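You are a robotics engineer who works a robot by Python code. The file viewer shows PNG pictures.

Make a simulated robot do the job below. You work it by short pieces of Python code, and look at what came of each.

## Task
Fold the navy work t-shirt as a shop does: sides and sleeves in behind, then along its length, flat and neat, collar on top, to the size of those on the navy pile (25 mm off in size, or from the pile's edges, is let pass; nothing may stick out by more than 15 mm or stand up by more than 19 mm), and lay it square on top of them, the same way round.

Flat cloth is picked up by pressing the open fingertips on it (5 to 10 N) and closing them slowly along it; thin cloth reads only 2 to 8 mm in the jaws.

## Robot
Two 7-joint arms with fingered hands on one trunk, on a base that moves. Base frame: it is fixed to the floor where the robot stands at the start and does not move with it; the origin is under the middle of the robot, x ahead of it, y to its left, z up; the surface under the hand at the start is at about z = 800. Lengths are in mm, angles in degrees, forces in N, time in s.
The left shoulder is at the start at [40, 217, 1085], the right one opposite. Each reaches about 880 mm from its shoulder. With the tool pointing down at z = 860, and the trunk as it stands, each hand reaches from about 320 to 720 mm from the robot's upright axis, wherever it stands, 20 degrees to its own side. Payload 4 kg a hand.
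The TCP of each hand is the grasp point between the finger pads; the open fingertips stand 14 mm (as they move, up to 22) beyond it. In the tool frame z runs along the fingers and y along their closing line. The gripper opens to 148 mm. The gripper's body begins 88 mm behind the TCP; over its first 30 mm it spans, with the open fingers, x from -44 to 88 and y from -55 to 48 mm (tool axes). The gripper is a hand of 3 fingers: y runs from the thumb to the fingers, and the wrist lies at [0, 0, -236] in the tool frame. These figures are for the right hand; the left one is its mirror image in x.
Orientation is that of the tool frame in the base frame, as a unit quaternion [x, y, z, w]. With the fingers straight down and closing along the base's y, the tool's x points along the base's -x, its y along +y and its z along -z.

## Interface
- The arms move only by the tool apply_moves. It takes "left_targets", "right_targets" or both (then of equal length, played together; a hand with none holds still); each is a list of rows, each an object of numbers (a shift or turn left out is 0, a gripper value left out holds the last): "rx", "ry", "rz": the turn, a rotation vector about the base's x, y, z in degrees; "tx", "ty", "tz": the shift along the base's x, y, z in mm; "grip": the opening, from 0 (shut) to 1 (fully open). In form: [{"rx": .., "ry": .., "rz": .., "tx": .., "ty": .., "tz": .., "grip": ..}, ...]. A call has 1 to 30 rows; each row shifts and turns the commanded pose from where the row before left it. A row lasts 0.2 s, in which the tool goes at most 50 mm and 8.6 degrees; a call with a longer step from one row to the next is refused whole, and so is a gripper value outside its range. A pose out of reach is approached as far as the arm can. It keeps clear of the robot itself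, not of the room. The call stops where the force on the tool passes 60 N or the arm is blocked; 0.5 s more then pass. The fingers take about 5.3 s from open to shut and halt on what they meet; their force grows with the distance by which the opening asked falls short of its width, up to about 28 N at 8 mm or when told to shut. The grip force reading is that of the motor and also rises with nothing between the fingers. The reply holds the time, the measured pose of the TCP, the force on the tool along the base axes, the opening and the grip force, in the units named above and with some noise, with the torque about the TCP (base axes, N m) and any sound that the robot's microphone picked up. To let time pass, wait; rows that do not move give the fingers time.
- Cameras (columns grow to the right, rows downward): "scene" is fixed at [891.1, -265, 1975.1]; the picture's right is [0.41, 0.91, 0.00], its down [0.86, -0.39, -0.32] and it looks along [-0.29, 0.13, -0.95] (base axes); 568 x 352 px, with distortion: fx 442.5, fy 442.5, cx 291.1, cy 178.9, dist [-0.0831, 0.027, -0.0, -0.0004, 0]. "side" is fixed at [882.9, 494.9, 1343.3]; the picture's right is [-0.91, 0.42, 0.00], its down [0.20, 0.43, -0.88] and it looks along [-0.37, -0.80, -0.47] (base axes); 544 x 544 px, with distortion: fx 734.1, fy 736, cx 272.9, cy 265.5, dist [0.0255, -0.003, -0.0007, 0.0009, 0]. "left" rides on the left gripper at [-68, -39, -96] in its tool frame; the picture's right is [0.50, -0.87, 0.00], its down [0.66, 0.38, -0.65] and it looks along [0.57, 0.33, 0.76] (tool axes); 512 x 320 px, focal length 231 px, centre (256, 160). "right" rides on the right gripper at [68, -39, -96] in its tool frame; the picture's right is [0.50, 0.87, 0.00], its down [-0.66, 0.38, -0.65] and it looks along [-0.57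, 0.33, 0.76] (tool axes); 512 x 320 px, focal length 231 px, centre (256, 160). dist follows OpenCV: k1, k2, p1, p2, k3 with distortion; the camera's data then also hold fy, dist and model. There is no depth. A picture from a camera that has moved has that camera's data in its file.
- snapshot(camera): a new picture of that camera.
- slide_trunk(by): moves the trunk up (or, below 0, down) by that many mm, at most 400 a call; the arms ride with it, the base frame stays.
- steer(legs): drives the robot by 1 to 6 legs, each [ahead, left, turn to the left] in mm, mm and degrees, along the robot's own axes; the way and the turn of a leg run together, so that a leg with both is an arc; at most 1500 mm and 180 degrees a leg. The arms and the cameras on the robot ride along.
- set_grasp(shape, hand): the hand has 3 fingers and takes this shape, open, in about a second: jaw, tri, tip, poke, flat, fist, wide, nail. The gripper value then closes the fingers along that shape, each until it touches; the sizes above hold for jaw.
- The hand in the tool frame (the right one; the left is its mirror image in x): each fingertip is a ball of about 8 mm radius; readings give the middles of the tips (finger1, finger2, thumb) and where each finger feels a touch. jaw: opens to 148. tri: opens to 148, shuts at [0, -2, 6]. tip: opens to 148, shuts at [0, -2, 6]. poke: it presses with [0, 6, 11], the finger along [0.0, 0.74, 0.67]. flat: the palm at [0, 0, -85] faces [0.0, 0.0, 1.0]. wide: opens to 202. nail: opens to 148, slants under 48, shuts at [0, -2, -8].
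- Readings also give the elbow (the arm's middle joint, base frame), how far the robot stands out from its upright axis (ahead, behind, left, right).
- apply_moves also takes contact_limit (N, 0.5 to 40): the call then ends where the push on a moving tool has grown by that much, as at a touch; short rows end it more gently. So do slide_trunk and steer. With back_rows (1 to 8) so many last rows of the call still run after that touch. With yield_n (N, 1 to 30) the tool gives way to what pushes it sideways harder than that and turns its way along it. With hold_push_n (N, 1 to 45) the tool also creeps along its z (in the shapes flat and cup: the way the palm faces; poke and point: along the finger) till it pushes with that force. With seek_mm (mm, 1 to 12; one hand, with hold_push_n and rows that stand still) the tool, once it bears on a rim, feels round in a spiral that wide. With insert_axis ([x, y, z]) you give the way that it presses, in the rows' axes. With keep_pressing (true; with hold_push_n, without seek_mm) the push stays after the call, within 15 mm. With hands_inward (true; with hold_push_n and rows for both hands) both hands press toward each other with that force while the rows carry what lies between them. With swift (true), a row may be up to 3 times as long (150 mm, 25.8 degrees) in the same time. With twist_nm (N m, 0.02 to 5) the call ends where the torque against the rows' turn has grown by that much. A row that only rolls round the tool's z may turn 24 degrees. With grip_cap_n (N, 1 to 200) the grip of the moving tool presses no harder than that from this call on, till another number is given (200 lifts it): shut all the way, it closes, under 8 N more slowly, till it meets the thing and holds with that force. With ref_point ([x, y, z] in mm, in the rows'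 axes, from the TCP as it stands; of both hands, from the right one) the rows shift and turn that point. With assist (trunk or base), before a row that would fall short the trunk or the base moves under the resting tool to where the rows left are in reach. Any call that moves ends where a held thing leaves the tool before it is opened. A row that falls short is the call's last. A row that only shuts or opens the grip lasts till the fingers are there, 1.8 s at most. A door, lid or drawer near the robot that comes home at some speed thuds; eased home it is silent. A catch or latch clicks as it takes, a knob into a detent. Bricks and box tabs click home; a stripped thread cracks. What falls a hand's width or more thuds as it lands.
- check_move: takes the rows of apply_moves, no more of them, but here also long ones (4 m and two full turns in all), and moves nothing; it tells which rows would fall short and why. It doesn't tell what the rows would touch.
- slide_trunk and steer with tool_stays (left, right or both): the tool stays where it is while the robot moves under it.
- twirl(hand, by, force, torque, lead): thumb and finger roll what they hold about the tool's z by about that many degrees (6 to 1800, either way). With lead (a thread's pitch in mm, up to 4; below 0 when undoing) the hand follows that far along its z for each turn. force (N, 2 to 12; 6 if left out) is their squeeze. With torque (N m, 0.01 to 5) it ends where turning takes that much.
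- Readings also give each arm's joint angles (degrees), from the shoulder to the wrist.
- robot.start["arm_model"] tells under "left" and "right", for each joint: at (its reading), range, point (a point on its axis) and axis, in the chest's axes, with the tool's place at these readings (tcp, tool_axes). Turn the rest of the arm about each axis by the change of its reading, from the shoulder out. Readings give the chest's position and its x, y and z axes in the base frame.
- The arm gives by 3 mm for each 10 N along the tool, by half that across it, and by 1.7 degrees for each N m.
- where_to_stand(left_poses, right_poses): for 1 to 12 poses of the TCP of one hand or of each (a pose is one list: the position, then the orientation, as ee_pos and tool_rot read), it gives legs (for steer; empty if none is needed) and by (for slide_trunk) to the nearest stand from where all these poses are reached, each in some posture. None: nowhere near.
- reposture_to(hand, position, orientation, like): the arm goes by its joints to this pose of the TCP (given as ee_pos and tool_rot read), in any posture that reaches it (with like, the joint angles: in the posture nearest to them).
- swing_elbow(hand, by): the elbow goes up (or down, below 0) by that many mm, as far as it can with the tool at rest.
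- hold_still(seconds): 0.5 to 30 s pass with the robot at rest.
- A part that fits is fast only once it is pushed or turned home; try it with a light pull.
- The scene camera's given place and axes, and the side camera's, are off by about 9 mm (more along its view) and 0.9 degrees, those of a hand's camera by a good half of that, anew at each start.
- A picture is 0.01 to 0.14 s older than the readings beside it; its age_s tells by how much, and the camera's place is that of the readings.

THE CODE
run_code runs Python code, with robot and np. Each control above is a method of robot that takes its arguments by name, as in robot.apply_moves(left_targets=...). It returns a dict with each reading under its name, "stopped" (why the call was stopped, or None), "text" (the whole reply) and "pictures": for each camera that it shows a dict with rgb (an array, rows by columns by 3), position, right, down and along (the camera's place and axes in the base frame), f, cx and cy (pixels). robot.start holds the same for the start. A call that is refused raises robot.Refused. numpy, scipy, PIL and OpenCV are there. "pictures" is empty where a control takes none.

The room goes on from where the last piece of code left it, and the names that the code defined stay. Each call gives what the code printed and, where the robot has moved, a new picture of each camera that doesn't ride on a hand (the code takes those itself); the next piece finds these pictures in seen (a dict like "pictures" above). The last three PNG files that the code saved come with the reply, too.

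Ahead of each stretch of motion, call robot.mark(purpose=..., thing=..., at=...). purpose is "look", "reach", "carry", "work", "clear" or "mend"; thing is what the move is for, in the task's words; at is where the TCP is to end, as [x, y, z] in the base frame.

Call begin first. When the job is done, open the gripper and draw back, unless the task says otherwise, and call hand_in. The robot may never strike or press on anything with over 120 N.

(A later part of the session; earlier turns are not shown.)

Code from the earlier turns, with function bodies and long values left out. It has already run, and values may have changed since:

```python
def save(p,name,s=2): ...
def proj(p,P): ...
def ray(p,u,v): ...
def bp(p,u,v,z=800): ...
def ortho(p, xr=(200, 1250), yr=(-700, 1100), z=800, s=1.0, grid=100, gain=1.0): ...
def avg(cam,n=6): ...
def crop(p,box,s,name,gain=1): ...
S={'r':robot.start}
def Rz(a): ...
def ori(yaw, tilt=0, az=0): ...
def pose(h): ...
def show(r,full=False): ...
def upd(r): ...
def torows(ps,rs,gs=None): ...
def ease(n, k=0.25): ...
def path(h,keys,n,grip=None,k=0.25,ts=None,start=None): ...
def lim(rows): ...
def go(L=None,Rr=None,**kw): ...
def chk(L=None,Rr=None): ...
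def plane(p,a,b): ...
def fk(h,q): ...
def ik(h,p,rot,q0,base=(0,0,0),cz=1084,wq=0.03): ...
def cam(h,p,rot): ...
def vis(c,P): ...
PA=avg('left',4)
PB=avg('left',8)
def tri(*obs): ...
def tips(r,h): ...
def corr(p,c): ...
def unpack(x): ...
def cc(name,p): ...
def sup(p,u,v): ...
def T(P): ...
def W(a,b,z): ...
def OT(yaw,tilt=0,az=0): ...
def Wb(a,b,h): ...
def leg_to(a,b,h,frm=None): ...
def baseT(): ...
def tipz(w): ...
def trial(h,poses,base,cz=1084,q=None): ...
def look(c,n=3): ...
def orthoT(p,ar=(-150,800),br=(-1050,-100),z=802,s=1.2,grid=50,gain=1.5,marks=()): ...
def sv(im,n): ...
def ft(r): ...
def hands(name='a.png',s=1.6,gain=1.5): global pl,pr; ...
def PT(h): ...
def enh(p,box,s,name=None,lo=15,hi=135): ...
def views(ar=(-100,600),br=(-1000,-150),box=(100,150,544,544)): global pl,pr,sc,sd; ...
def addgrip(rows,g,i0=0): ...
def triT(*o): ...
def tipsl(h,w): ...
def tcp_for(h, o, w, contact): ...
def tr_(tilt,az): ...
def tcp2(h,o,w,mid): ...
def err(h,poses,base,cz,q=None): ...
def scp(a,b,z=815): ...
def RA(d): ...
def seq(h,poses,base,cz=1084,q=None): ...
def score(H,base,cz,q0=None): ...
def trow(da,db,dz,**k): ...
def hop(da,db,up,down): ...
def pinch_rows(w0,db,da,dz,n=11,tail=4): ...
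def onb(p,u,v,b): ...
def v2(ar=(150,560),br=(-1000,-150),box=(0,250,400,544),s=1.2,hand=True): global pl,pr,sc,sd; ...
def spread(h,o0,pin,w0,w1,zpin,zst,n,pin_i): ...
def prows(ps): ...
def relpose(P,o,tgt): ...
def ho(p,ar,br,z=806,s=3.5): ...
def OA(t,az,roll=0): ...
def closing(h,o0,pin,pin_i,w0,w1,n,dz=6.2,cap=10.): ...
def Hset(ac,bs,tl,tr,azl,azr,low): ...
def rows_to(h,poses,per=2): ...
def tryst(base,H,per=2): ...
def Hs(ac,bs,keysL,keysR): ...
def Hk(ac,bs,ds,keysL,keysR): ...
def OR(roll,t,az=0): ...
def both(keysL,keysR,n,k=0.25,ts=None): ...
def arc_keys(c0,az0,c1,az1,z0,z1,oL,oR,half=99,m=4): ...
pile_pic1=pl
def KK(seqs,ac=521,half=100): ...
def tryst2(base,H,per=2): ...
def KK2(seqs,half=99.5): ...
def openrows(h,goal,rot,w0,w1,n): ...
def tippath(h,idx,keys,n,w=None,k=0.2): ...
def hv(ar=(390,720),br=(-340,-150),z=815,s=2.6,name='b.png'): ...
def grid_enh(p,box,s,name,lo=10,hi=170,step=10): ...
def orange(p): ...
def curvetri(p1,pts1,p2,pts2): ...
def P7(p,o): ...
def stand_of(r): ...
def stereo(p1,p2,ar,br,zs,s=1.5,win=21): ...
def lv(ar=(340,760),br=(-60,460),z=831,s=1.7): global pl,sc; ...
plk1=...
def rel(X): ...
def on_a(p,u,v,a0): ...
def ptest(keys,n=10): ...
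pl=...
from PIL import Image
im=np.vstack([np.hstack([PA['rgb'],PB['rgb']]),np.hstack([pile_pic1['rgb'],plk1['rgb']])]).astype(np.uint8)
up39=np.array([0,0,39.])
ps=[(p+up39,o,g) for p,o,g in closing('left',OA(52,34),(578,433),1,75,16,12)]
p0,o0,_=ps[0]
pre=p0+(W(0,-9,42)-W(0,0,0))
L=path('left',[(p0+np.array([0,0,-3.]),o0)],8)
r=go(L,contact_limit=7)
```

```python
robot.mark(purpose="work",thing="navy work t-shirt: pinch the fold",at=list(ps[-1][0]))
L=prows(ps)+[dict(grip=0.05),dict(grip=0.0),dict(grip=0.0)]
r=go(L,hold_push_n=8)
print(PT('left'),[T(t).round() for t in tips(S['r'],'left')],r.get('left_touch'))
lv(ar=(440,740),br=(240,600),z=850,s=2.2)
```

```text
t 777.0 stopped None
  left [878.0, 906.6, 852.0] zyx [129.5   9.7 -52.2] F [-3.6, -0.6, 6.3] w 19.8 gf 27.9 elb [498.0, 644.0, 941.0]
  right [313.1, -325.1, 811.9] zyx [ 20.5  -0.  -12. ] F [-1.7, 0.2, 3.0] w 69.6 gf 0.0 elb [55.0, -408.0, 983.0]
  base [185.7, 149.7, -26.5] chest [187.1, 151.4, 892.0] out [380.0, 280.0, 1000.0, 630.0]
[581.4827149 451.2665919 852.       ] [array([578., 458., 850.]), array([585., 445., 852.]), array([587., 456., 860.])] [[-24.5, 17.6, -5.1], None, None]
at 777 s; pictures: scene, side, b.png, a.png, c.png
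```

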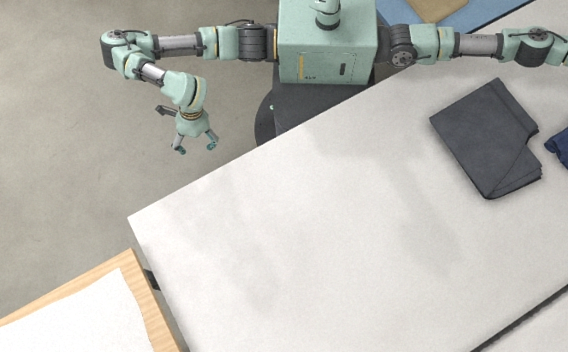

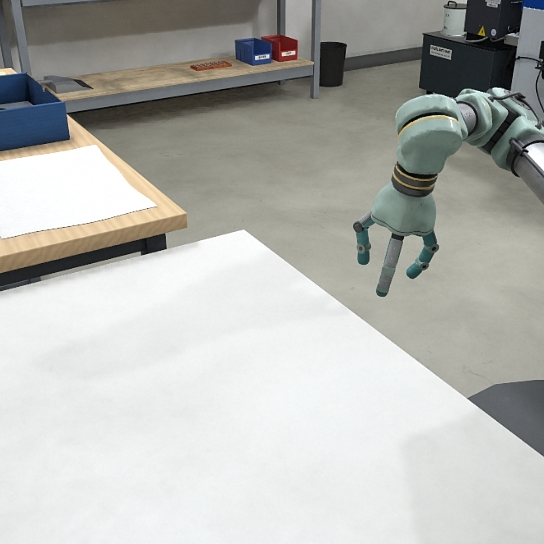

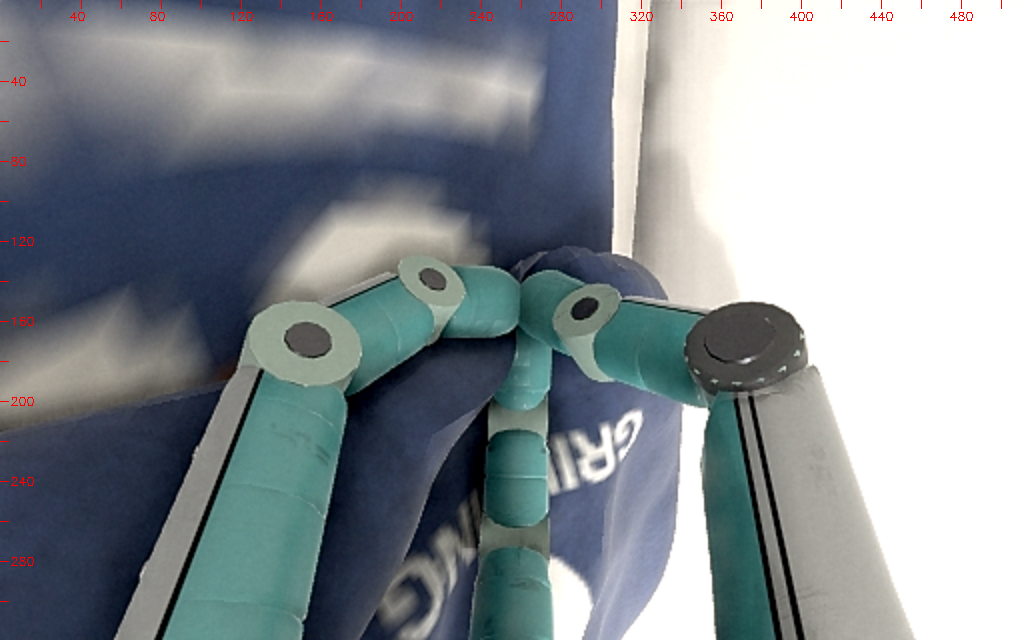

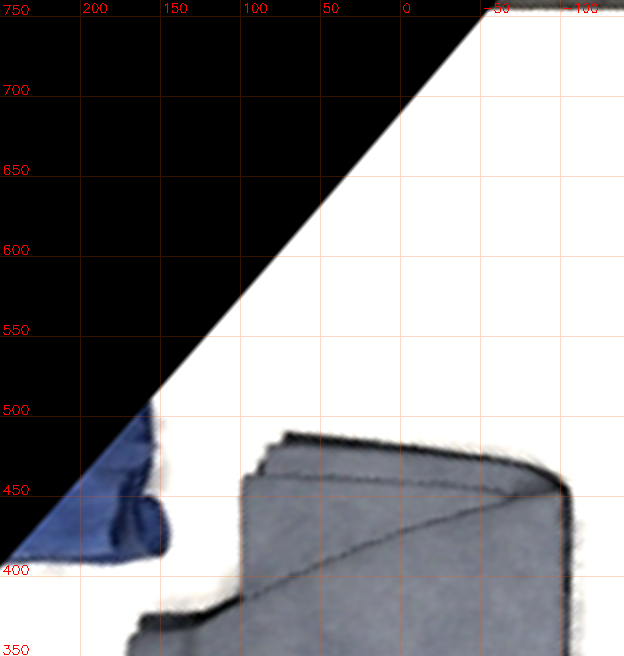

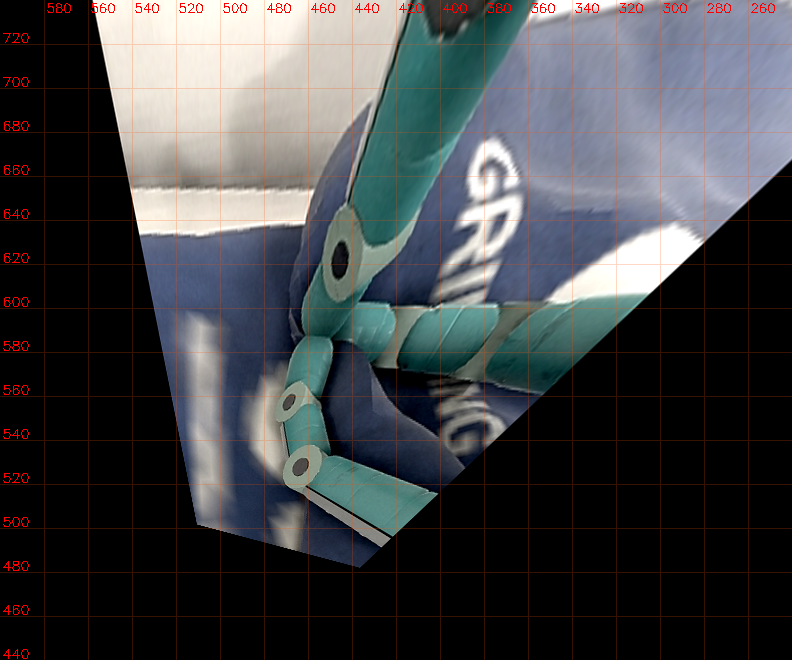

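```python
print(S['r']['left_fingertips'])
keys=[(W(583,449,890),OA(58,34))]
L=path('left',keys,8)
c=robot.check_move(left_targets=L)['text'];print(c[:100])
if c.startswith('every'):
    robot.mark(purpose="mend",thing="navy work t-shirt: lift the fold to free its tucked tip",at=list(keys[-1][0]))
    r=go(L)
    print(PT('left'),S['r']['left_fingertips'])
    lv(ar=(440,740),br=(240,600),z=850,s=2.2)
```

```text
[[-7.8, -0.1, 0.7], [6.8, 1.1, 0.7], [0.1, -10.9, 0.6]]
every row is in reach
left fingertips at the last pose, as now bent (base frame): [[877.0, 912.0, 88
t 779.3 stopped None
  left [881.4, 905.9, 885.7] zyx [129.4   0.6 -57.7] F [-0.7, -0.3, -0.8] w 13.9 gf 12.3 elb [485.0, 649.0, 955.0]
  right [313.8, -324.1, 812.4] zyx [ 20.5   0.1 -12.1] F [-1.6, -0.1, 3.3] w 69.6 gf 0.1 elb [55.0, -407.0, 983.0]
  base [185.6, 149.7, -26.5] chest [188.2, 152.4, 891.9] out [380.0, 280.0, 1000.0, 630.0]
[584.79867128 450.23973587 885.7       ] [[-7.7, 0.5, 3.3], [8.4, 1.8, 3.6], [-0.2, -10.7, 2.3]]
at 779 s; pictures: scene, side, b.png, a.png, c.png
```

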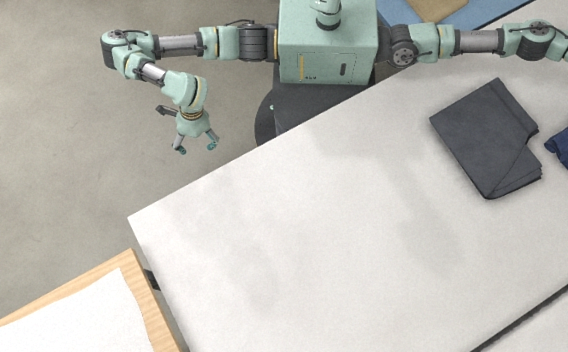

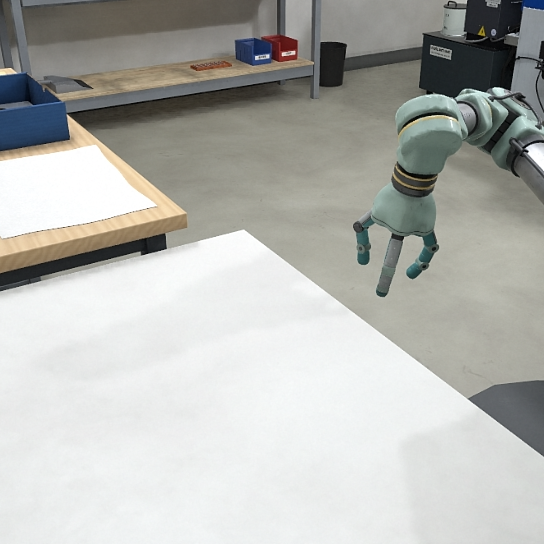

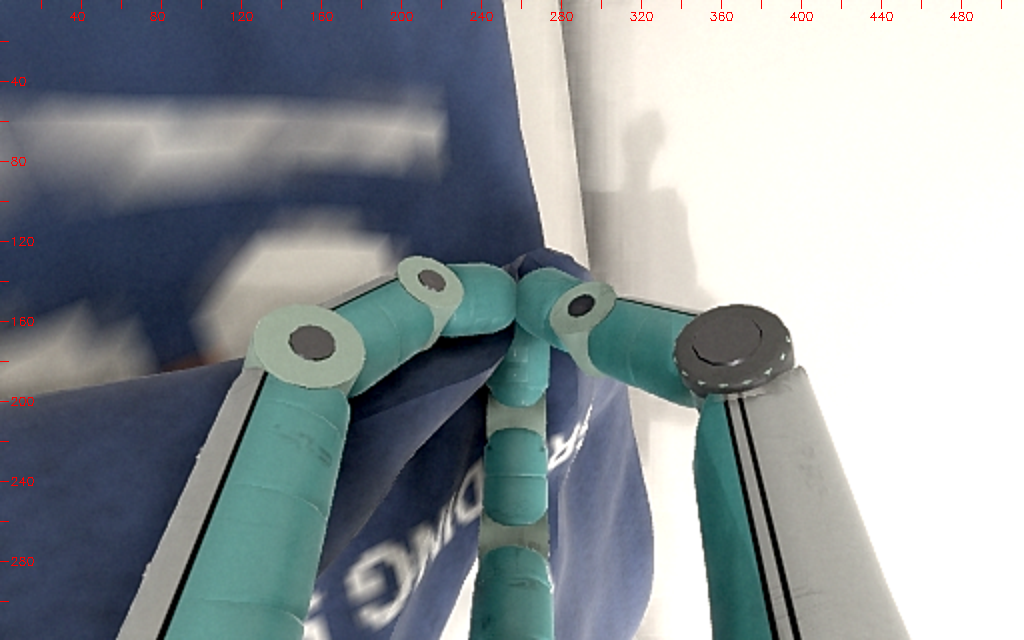

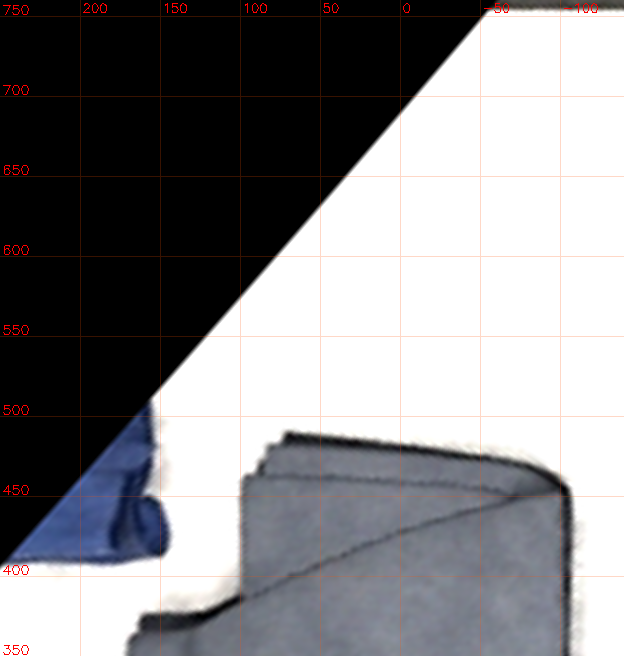

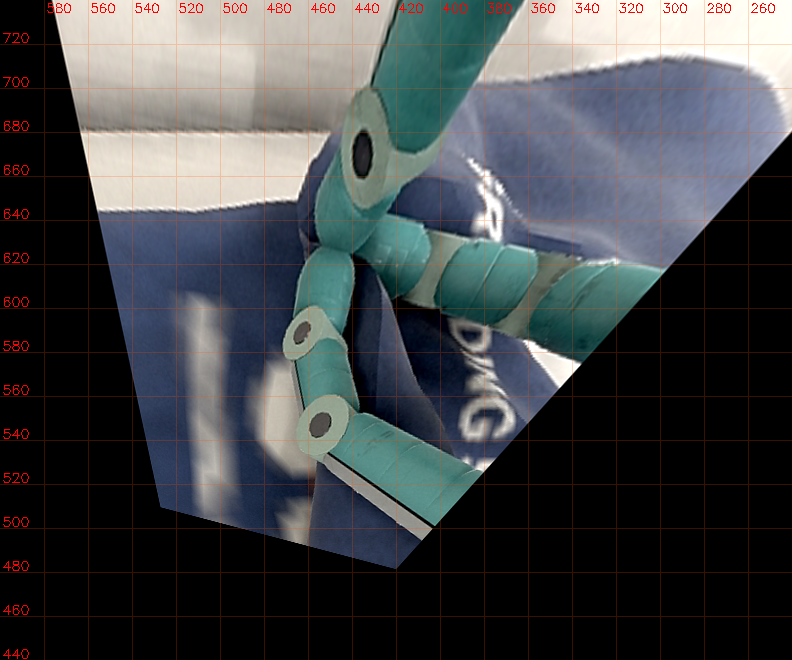

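```python
keys=[(W(592,452,905),OA(64,34)),(W(618,458,908),OA(70,34))]
L=path('left',keys,10,grip=0.0)
c=robot.check_move(left_targets=L)['text'];print(c[:100])
if c.startswith('every'):
    robot.mark(purpose="mend",thing="navy work t-shirt: let the tip swing out past the pile's edge",at=list(keys[-1][0]))
    r=go(L)
    print(PT('left'),S['r']['left_fingertips'])
    lv(ar=(440,740),br=(240,600),z=850,s=2.2)
```

```text
every row is in reach
left fingertips at the last pose, as now bent (base frame): [[910.0, 924.0, 90
t 781.9 stopped None
  left [914.2, 916.4, 908.0] zyx [129.5  -0.2 -70.1] F [-2.1, -0.6, -0.3] w 13.9 gf 12.6 elb [500.0, 643.0, 942.0]
  right [313.8, -324.1, 812.5] zyx [ 20.5   0.1 -12.1] F [-1.7, 0.0, 3.5] w 69.6 gf 0.0 elb [55.0, -408.0, 983.0]
  base [185.6, 149.7, -26.5] chest [188.3, 152.3, 892.5] out [380.0, 280.0, 1030.0, 630.0]
[618.46328129 457.50499795 908.        ] [[-7.7, 0.5, 3.3], [8.4, 1.8, 3.6], [-0.2, -10.7, 2.3]]
at 782 s; pictures: scene, side, b.png, a.png, c.png
```

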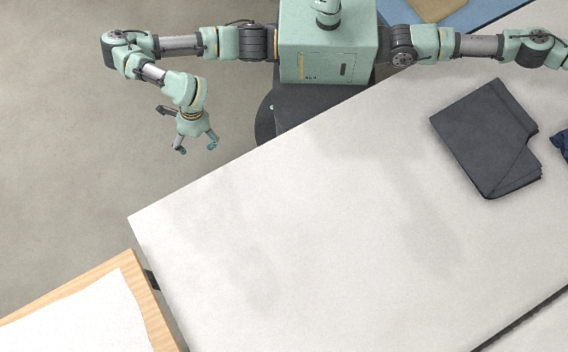

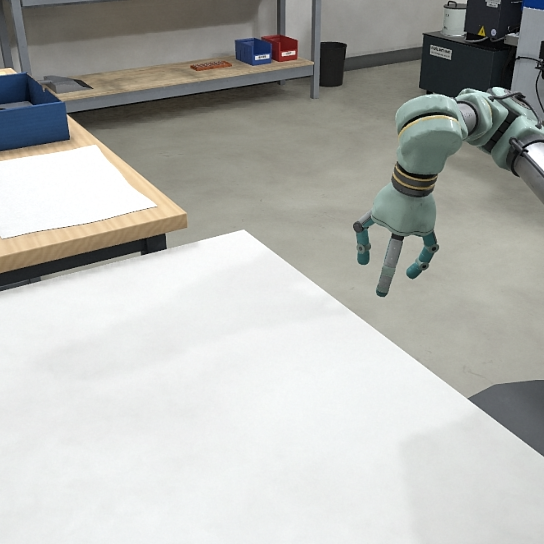

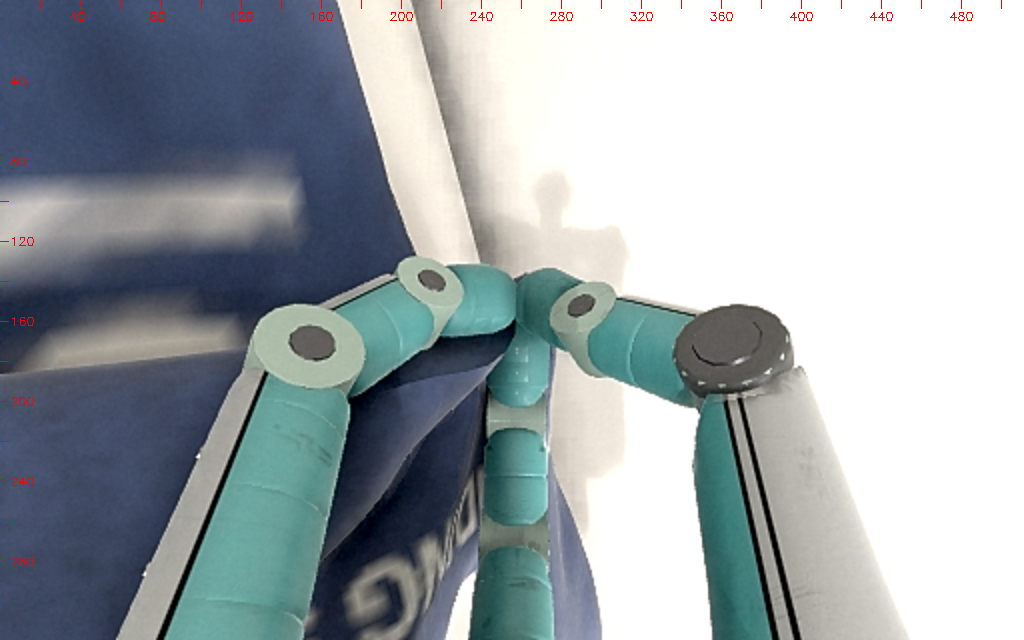

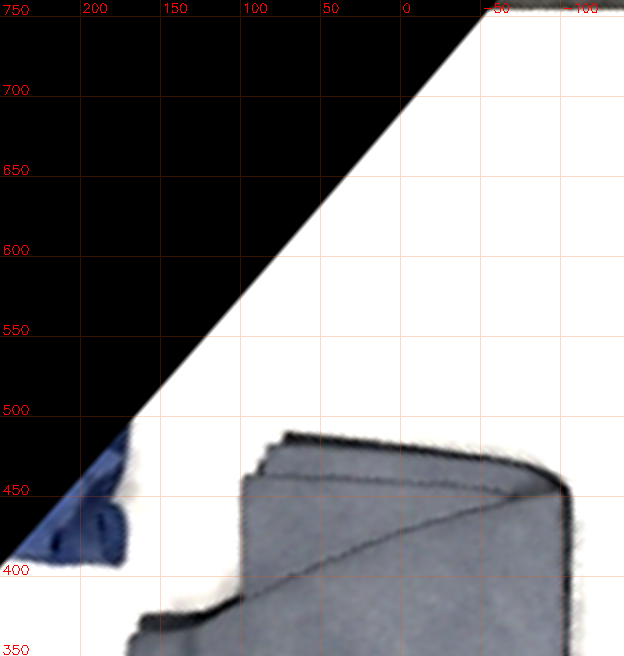

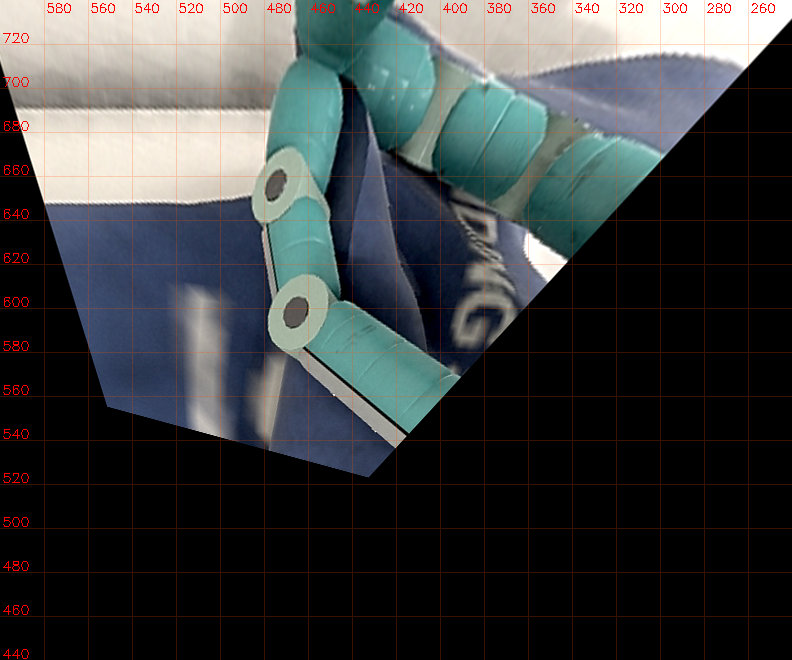

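```python
k1=[(W(622,468,932),OA(75,35)),(W(636,486,938),OA(80,36))]
k2=[(W(630,490,912),OA(76,36)),(W(608,494,884),OA(70,36)),(W(584,497,860),OA(62,36))]
L1=path('left',k1,9,grip=0.0);L2=path('left',k2,14,grip=0.0,start=k1[-1])
c=robot.check_move(left_targets=L1+L2)['text'];print(c[:300])
if c.startswith('every'):
    robot.mark(purpose="mend",thing="navy work t-shirt: lay the far end of the fold out flat",at=list(k2[-1][0]))
    r=go(L1+L2)
    print(PT('left'),S['r']['left_fingertips'])
    lv(ar=(440,740),br=(240,600),z=850,s=2.2)
```

```text
every row is in reach
left fingertips at the last pose, as now bent (base frame): [[872.0, 960.0, 858.0], [882.0, 948.0, 857.0], [881.0, 957.0, 868.0]]
t 787.5 stopped None
  left [875.2, 952.5, 860.8] zyx [ 1.317e+02  1.000e-01 -6.200e+01] F [0.7, -0.1, 2.1] w 8.6 gf 27.5 elb [500.0, 645.0, 927.0]
  right [313.8, -324.2, 812.3] zyx [ 20.5   0.1 -12.1] F [-0.6, 0.2, 3.6] w 69.6 gf 0.1 elb [55.0, -408.0, 983.0]
  base [185.7, 149.7, -26.5] chest [188.2, 152.1, 892.5] out [380.0, 280.0, 1040.0, 630.0]
[583.15316566 497.22156546 860.8       ] [[-7.1, 2.2, 2.4], [7.7, -4.2, 2.8], [-0.6, -9.1, 4.1]]
at 788 s; pictures: scene, side, b.png, a.png, c.png
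```

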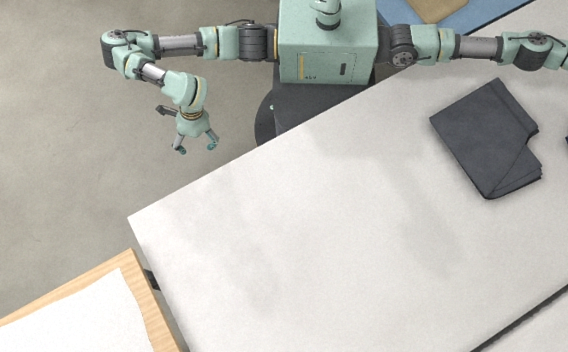

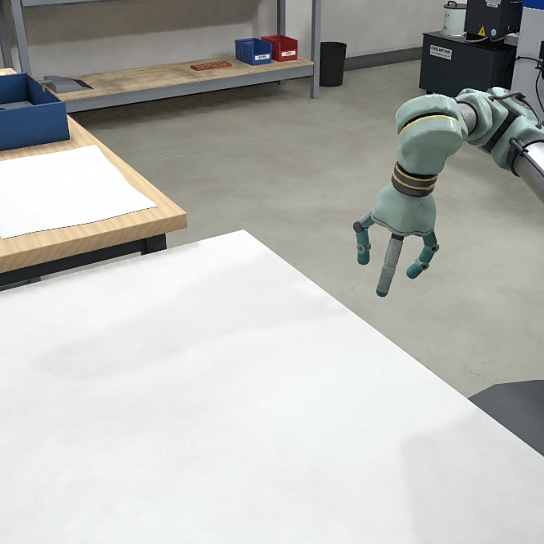

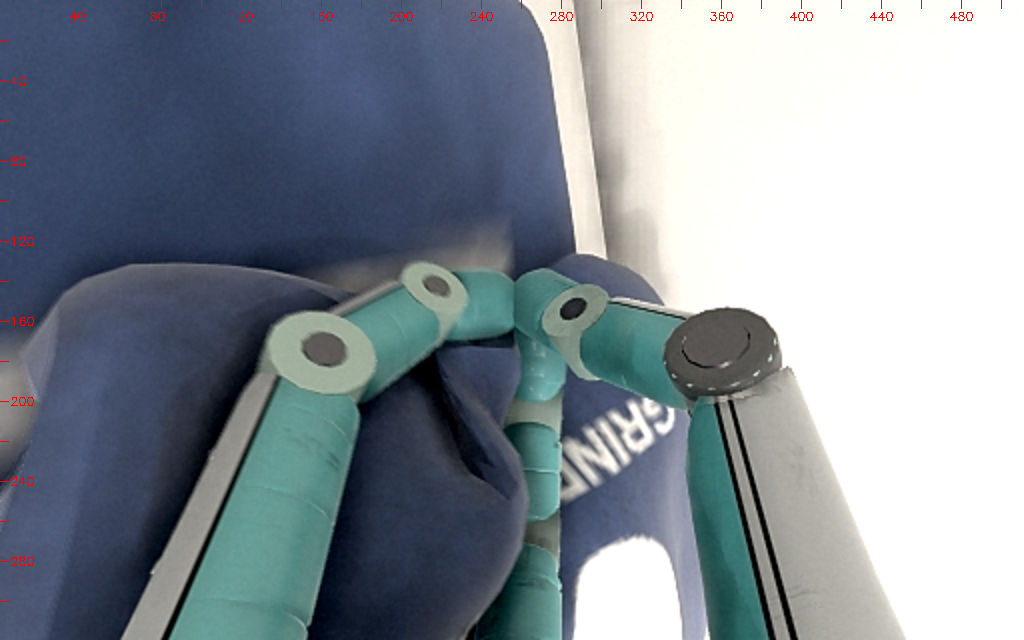

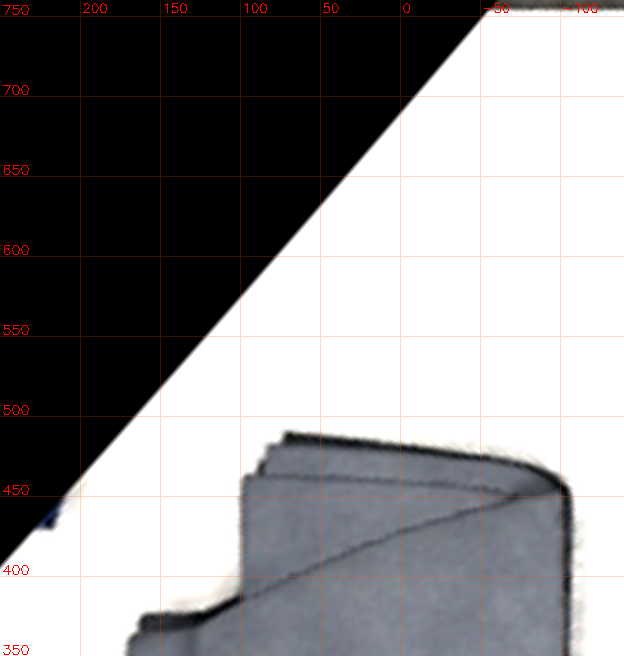

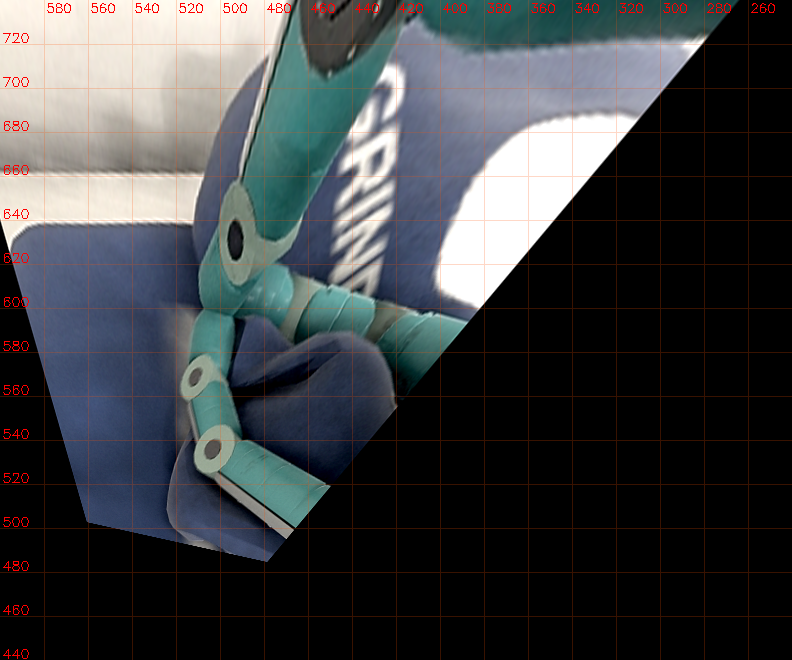

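```python
robot.mark(purpose="clear",thing="navy work t-shirt",at=list(W(560,470,965)))
L=[trow(0.2,0.2,2.0,grip=(8.6+(50-8.6)*(i+1)/7)/148) for i in range(7)]
p,o=pose('left');p1=p+sum(np.array([x['tx'],x['ty'],x['tz']]) for x in L)
keys=[(W(582,494,925),OA(66,37)),(W(545,455,975),OA(52,40))]
L2=path('left',keys,16,start=(p1,o))
for i,row in enumerate(L2): row['grip']=min(1.0,(50+(i+1)*6.2)/148)
c=robot.check_move(left_targets=L+L2)['text'];print(c[:200])
if c.startswith('every'):
    r=go(L+L2)
    lv(ar=(340,760),br=(100,660),z=855,s=1.6)
    pA=pl
```

```text
every row is in reach
left fingertips at the last pose, as now bent (base frame): [[840.0, 910.0, 971.0], [853.0, 904.0, 977.0], [847.0, 912.0, 979.0]]
t 793.9 stopped None
  left [842.4, 907.2, 974.3] zyx [ 1.354e+02 -1.000e-01 -5.180e+01] F [-0.2, -0.5, -0.2] w 147.8 gf 0.0 elb [499.0, 617.0, 1029.0]
  right [313.9, -324.2, 812.3] zyx [ 20.5   0.1 -12.1] F [-2.2, 0.3, 3.9] w 69.6 gf 0.1 elb [55.0, -408.0, 983.0]
  base [185.6, 149.7, -26.5] chest [188.3, 152.2, 892.5] out [380.0, 280.0, 1030.0, 630.0]
at 794 s; pictures: scene, side, b.png, a.png, c.png
```

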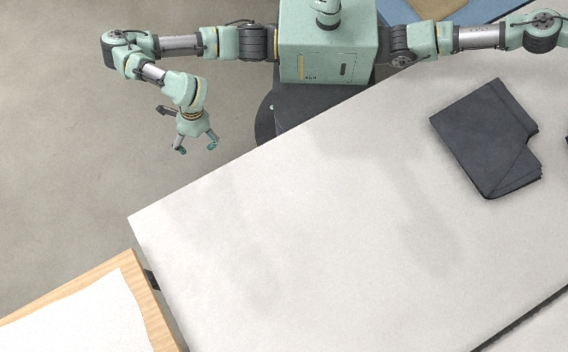

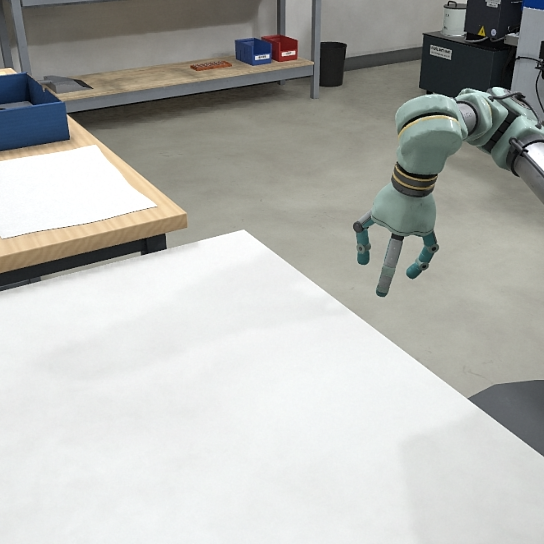

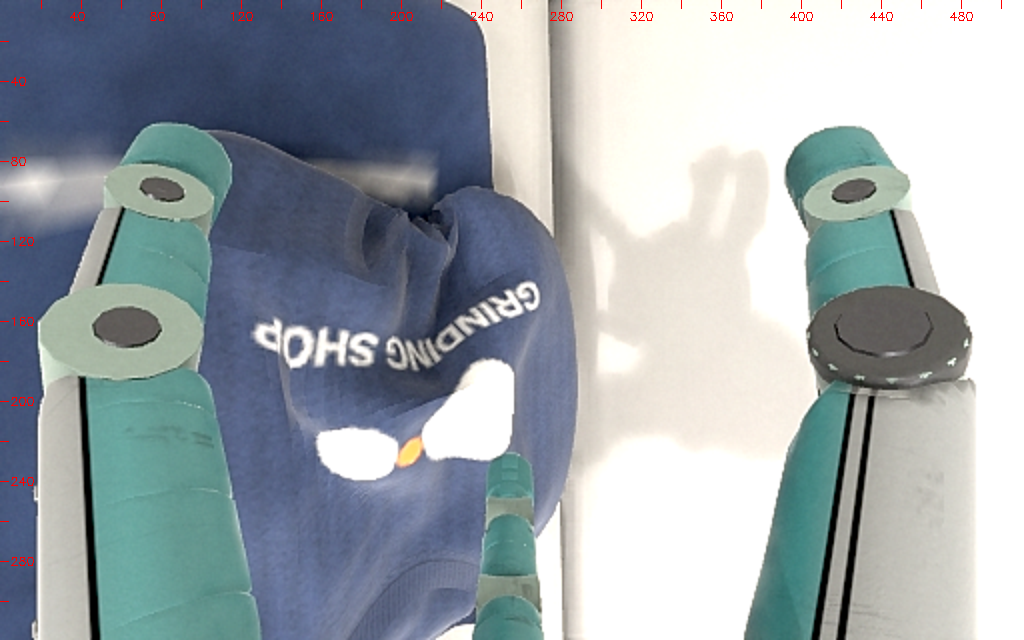

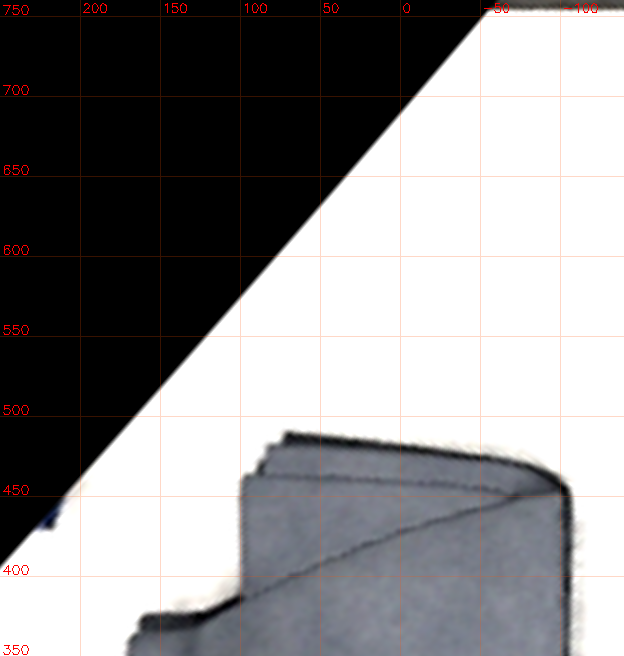

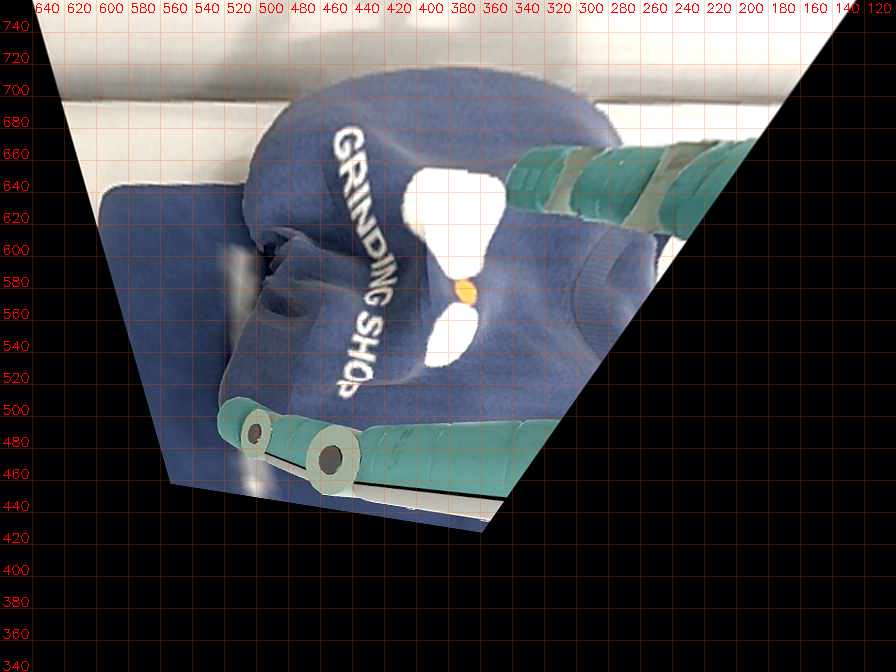

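```python
keys=[(W(475,490,960),OA(48,42))]
L=path('left',keys,8)
c=robot.check_move(left_targets=L)['text'];print(c[:200])
if c.startswith('every'):
    robot.mark(purpose="reach",thing="navy work t-shirt: near corner of the fold",at=list(keys[-1][0]))
    r=go(L)
    lv(ar=(340,760),br=(100,660),z=855,s=1.6)
    pB=pl
    print(T(pA['position']),T(pB['position']))
    zs=np.arange(826,920,2.)
    Z,C=stereo(pA,pB,(460,720),(300,540),zs,s=2,win=31)
    print('b    ',[540-j*20 for j in range(12)])
    for i in range(0,520,30):
        print(720-i/2,[ (int(Z[i,j]) if C[i,j]>0.85 else 0) for j in range(0,480,40)])
```

```text
every row is in reach
left fingertips at the last pose, as now bent (base frame): [[700.0, 965.0, 925.0], [805.0, 870.0, 925.0], [807.0, 978.0, 1017.0]]
t 796.2 stopped None
  left [768.2, 934.9, 959.9] zyx [137.6   0.  -48.2] F [0.1, -1.3, 0.3] w 147.8 gf 0.1 elb [437.0, 654.0, 1014.0]
  right [313.9, -324.1, 812.3] zyx [ 20.5   0.1 -12.1] F [-1.8, 0.3, 3.7] w 69.6 gf 0.0 elb [55.0, -408.0, 983.0]
  base [185.7, 149.7, -26.5] chest [188.0, 152.4, 892.9] out [380.0, 280.0, 1030.0, 630.0]
[ 463.79418823  478.09806397 1064.09562284] [ 395.96644528  513.64550813 1052.51541863]
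b     [540, 520, 500, 480, 460, 440, 420, 400, 380, 360, 340, 320]
720.0 [848, 0, 0, 0, 0, 0, 0, 0, 856, 856, 0, 0]
705.0 [856, 856, 860, 860, 0, 862, 864, 864, 862, 862, 860, 856]
690.0 [870, 826, 836, 872, 0, 0, 0, 0, 0, 0, 0, 0]
675.0 [890, 836, 850, 0, 0, 0, 0, 0, 0, 0, 0, 0]
660.0 [834, 834, 860, 0, 0, 0, 0, 0, 0, 0, 0, 876]
645.0 [0, 0, 866, 0, 880, 884, 872, 0, 0, 0, 832, 826]
630.0 [0, 828, 882, 0, 870, 884, 884, 884, 884, 880, 844, 0]
615.0 [0, 832, 826, 0, 0, 870, 890, 880, 0, 860, 850, 910]
600.0 [0, 832, 840, 0, 866, 864, 890, 0, 0, 866, 0, 0]
585.0 [0, 834, 844, 0, 0, 0, 890, 892, 894, 868, 0, 0]
570.0 [0, 830, 0, 0, 0, 870, 870, 884, 878, 0, 0, 0]
555.0 [0, 832, 0, 0, 880, 874, 874, 0, 0, 0, 0, 0]
540.0 [0, 836, 0, 0, 892, 876, 902, 864, 854, 852, 0, 0]
525.0 [0, 852, 0, 0, 0, 880, 884, 864, 862, 0, 0, 0]
510.0 [0, 0, 0, 872, 0, 864, 0, 0, 0, 0, 0, 0]
495.0 [0, 0, 0, 0, 0, 0, 0, 0, 0, 0, 0, 0]
480.0 [0, 0, 0, 0, 0, 0, 0, 0, 0, 0, 0, 0]
465.0 [0, 828, 830, 0, 0, 0, 0, 0, 0, 0, 0, 0]
at 796 s; pictures: scene, side, b.png, a.png, c.png
```

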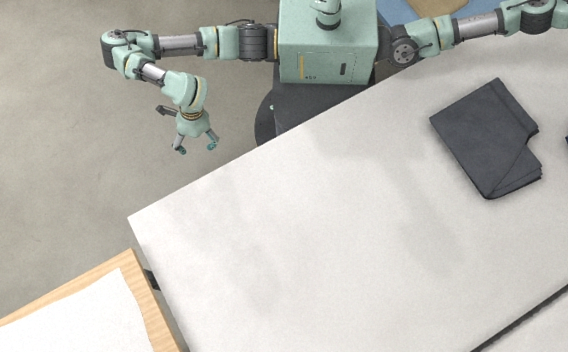

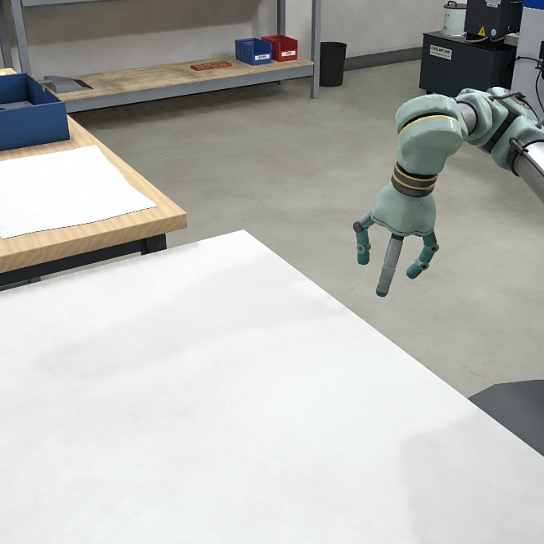

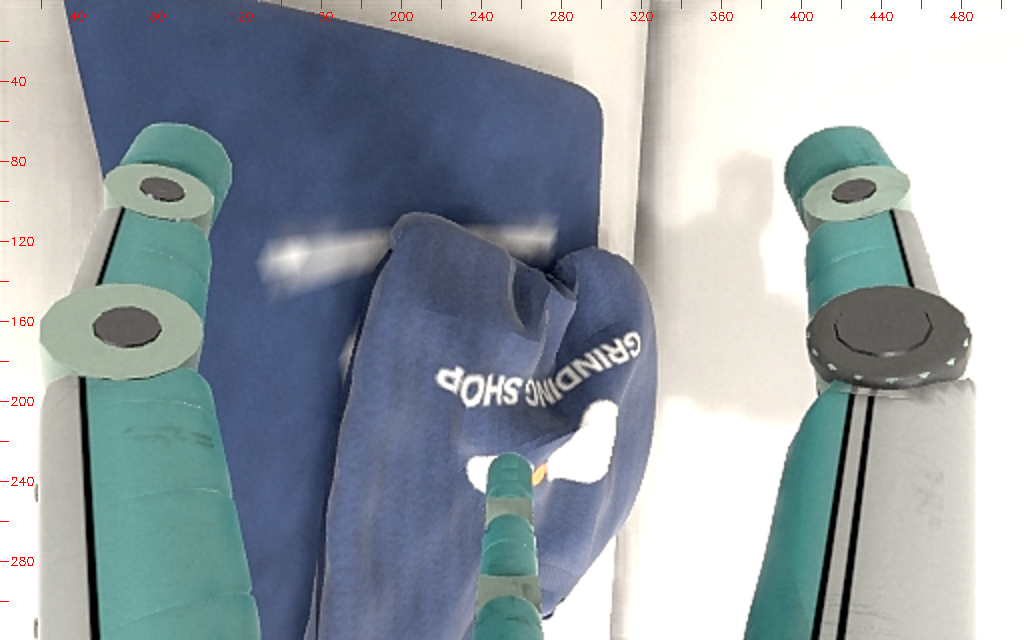

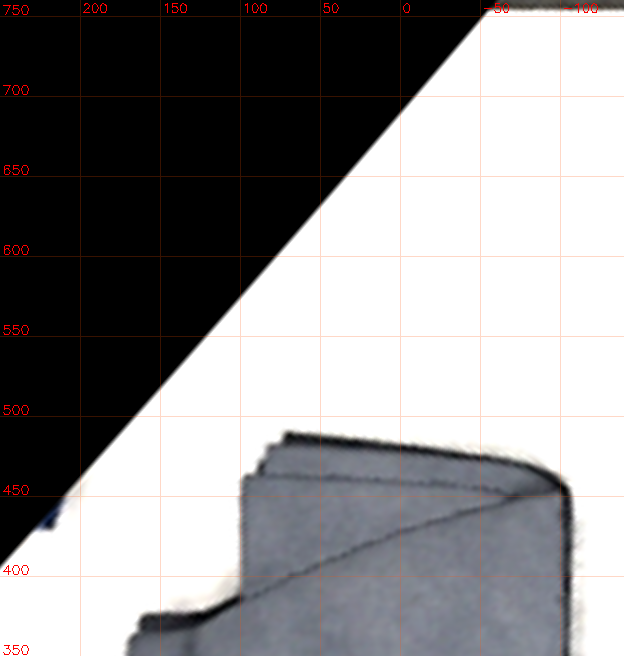

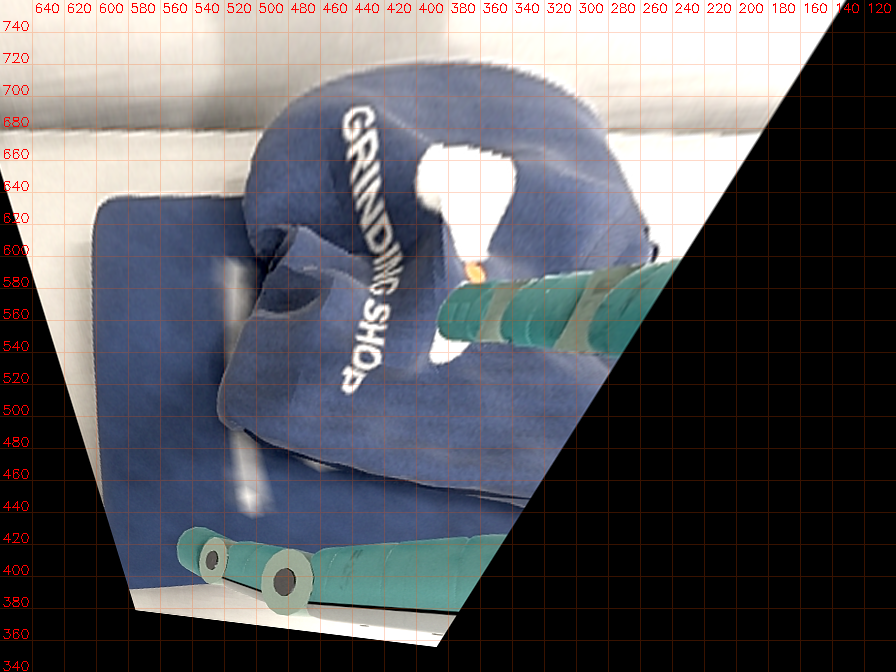

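```python
sv(ho(pB,(420,620),(400,580),z=858,s=4),'c.png')
for t,az in [(46,30),(48,30),(50,30),(52,28)]:
    ps=[(p+up39,o,g) for p,o,g in closing('left',OA(t,az),(530,470),1,82,16,12)]
    p0,o0,_=ps[0];p1,o1,_=ps[-1]
    pre=p0+(W(0,0,42)-W(0,0,0))
    print(t,T(p0).round(),T(p1).round(),[T(p0+o0.apply(x)).round() for x in tipsl('left',82)],ptest([(pre,o0),(p0,o0),(p1,o1),(W(470,490,880),OA(t,az+4)),(W(420,505,866),OA(t,az+8))],20))
```

```text
46 [519. 514. 874.] [523. 484. 862.] [array([488., 543., 849.]), array([530., 470., 855.]), array([551., 536., 905.])] left hand would fall short: row 4, 5, 6 (row 4: the arm is stretched; short by 10.0 mm and 2.0 degrees; another posture of the arm reaches the last pose; with assist the 
48 [518. 514. 874.] [523. 484. 862.] [array([488., 543., 849.]), array([530., 470., 855.]), array([549., 535., 906.])] left hand would fall short: row 4, 5, 6 (row 4: the arm is stretched; short by 6.0 mm and 1.0 degrees; another posture of the arm reaches the last pose; with assist the r
50 [518. 514. 874.] [523. 484. 862.] [array([488., 543., 849.]), array([530., 470., 855.]), array([548., 534., 908.])] left hand would fall short: row 5 (row 5: the arm is stretched; short by 15.0 mm and 3.0 degrees; another posture of the arm reaches the last pose; with assist the robot 
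52 [518. 514. 875.] [523. 484. 862.] [array([490., 545., 849.]), array([530., 470., 855.]), array([548., 532., 910.])] left hand would fall short: row 5 (row 5: the arm is stretched; short by 7.0 mm and 2.0 degrees; another posture of the arm reaches the last pose; with assist the robot l
at 796 s; pictures: scene, side, c.png
```

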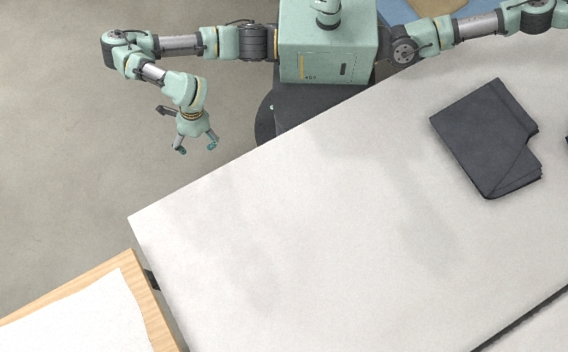

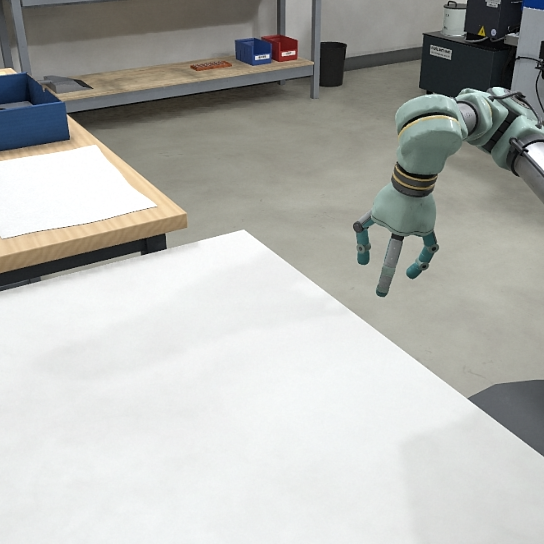

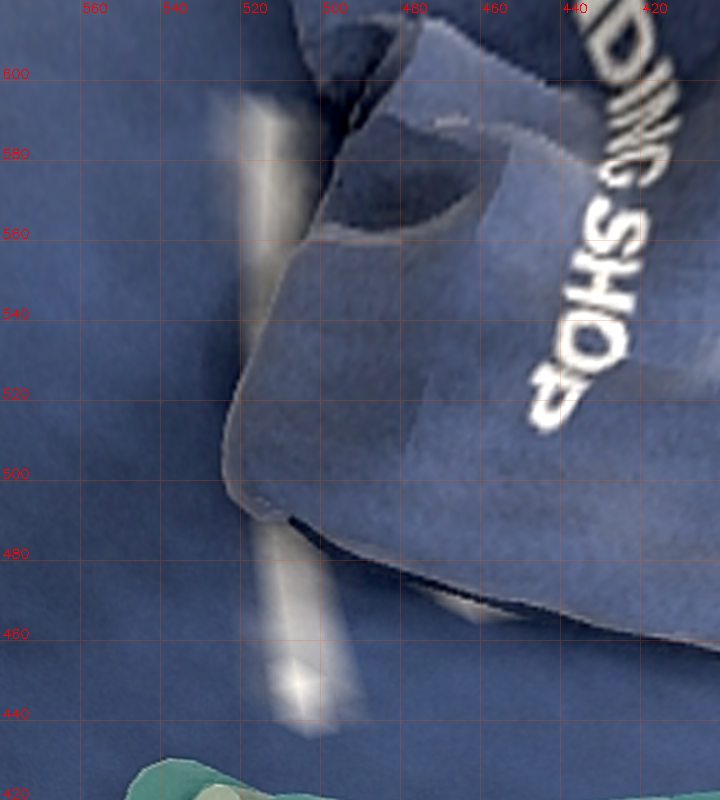

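```python
ok=False
for t,az in [(50,34),(52,34),(54,34),(56,34)]:
    ps=[(p+up39,o,g) for p,o,g in closing('left',OA(t,az),(524,472),1,82,16,12)]
    p0,o0,_=ps[0];p1,o1,_=ps[-1]
    pre=p0+(W(-8,-4,36)-W(0,0,0))
    tx=ptest([(pre,o0),(p0,o0),(p1,o1),(W(470,490,880),OA(t,az+4)),(W(420,505,866),OA(t,az+8))],24)
    print(t,T(p0).round(),T(p1).round(),[T(p0+o0.apply(x)).round() for x in tipsl('left',82)],tx)
    if tx.startswith('every'): ok=True;break
if ok:
    robot.mark(purpose="reach",thing="navy work t-shirt: near corner of the fold",at=list(p0))
    L=path('left',[(pre,o0)],12)
    for i,row in enumerate(L): row['grip']=max(82,148-(i+1)*5.6)/148
    r=go(L)
    L=path('left',[(p0+np.array([0,0,-6.]),o0)],8)
    r=go(L,contact_limit=7)
    print(PT('left'),[T(t).round() for t in tips(S['r'],'left')],r.get('left_touch'))
    lv(ar=(400,700),br=(260,620),z=850,s=2.2)
```

```text
50 [509. 515. 874.] [516. 485. 862.] [array([477., 542., 849.]), array([524., 472., 855.]), array([537., 537., 908.])] every row is in reach
t 799.2 stopped None
  left [791.7, 957.8, 910.4] zyx [130.    4.  -49.8] F [0.0, -0.5, -0.2] w 74.6 gf 0.1 elb [466.0, 653.0, 979.0]
  right [313.8, -324.1, 812.4] zyx [ 20.5   0.1 -12.1] F [-1.9, -0.3, 3.7] w 69.6 gf 0.1 elb [55.0, -408.0, 983.0]
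  base [185.6, 149.7, -26.5] chest [188.0, 152.5, 892.9] out [380.0, 280.0, 1040.0, 630.0]
t 802.2 stopped stopped in row 8 (left hand): the force on the tool changed by as much as was asked; the commanded pose now lies on the row's line, as far along as the tool got
  left [798.0, 961.4, 873.9] zyx [129.3   4.7 -50. ] F [1.0, 1.3, 4.7] w 80.9 gf 0.1 elb [465.0, 659.0, 953.0]
  right [313.6, -324.5, 812.1] zyx [ 20.5   0.1 -12.1] F [-1.6, 0.2, 2.6] w 69.6 gf 0.0 elb [55.0, -408.0, 984.0]
  base [185.7, 149.7, -26.5] chest [187.6, 152.1, 893.0] out [380.0, 280.0, 1040.0, 630.0]
[507.18227152 513.57617474 873.9       ] [array([476., 540., 848.]), array([523., 472., 856.]), array([536., 536., 908.])] [[-39.2, 28.6, 14.2], None, None]
at 802 s; pictures: scene, side, b.png, a.png, c.png
```

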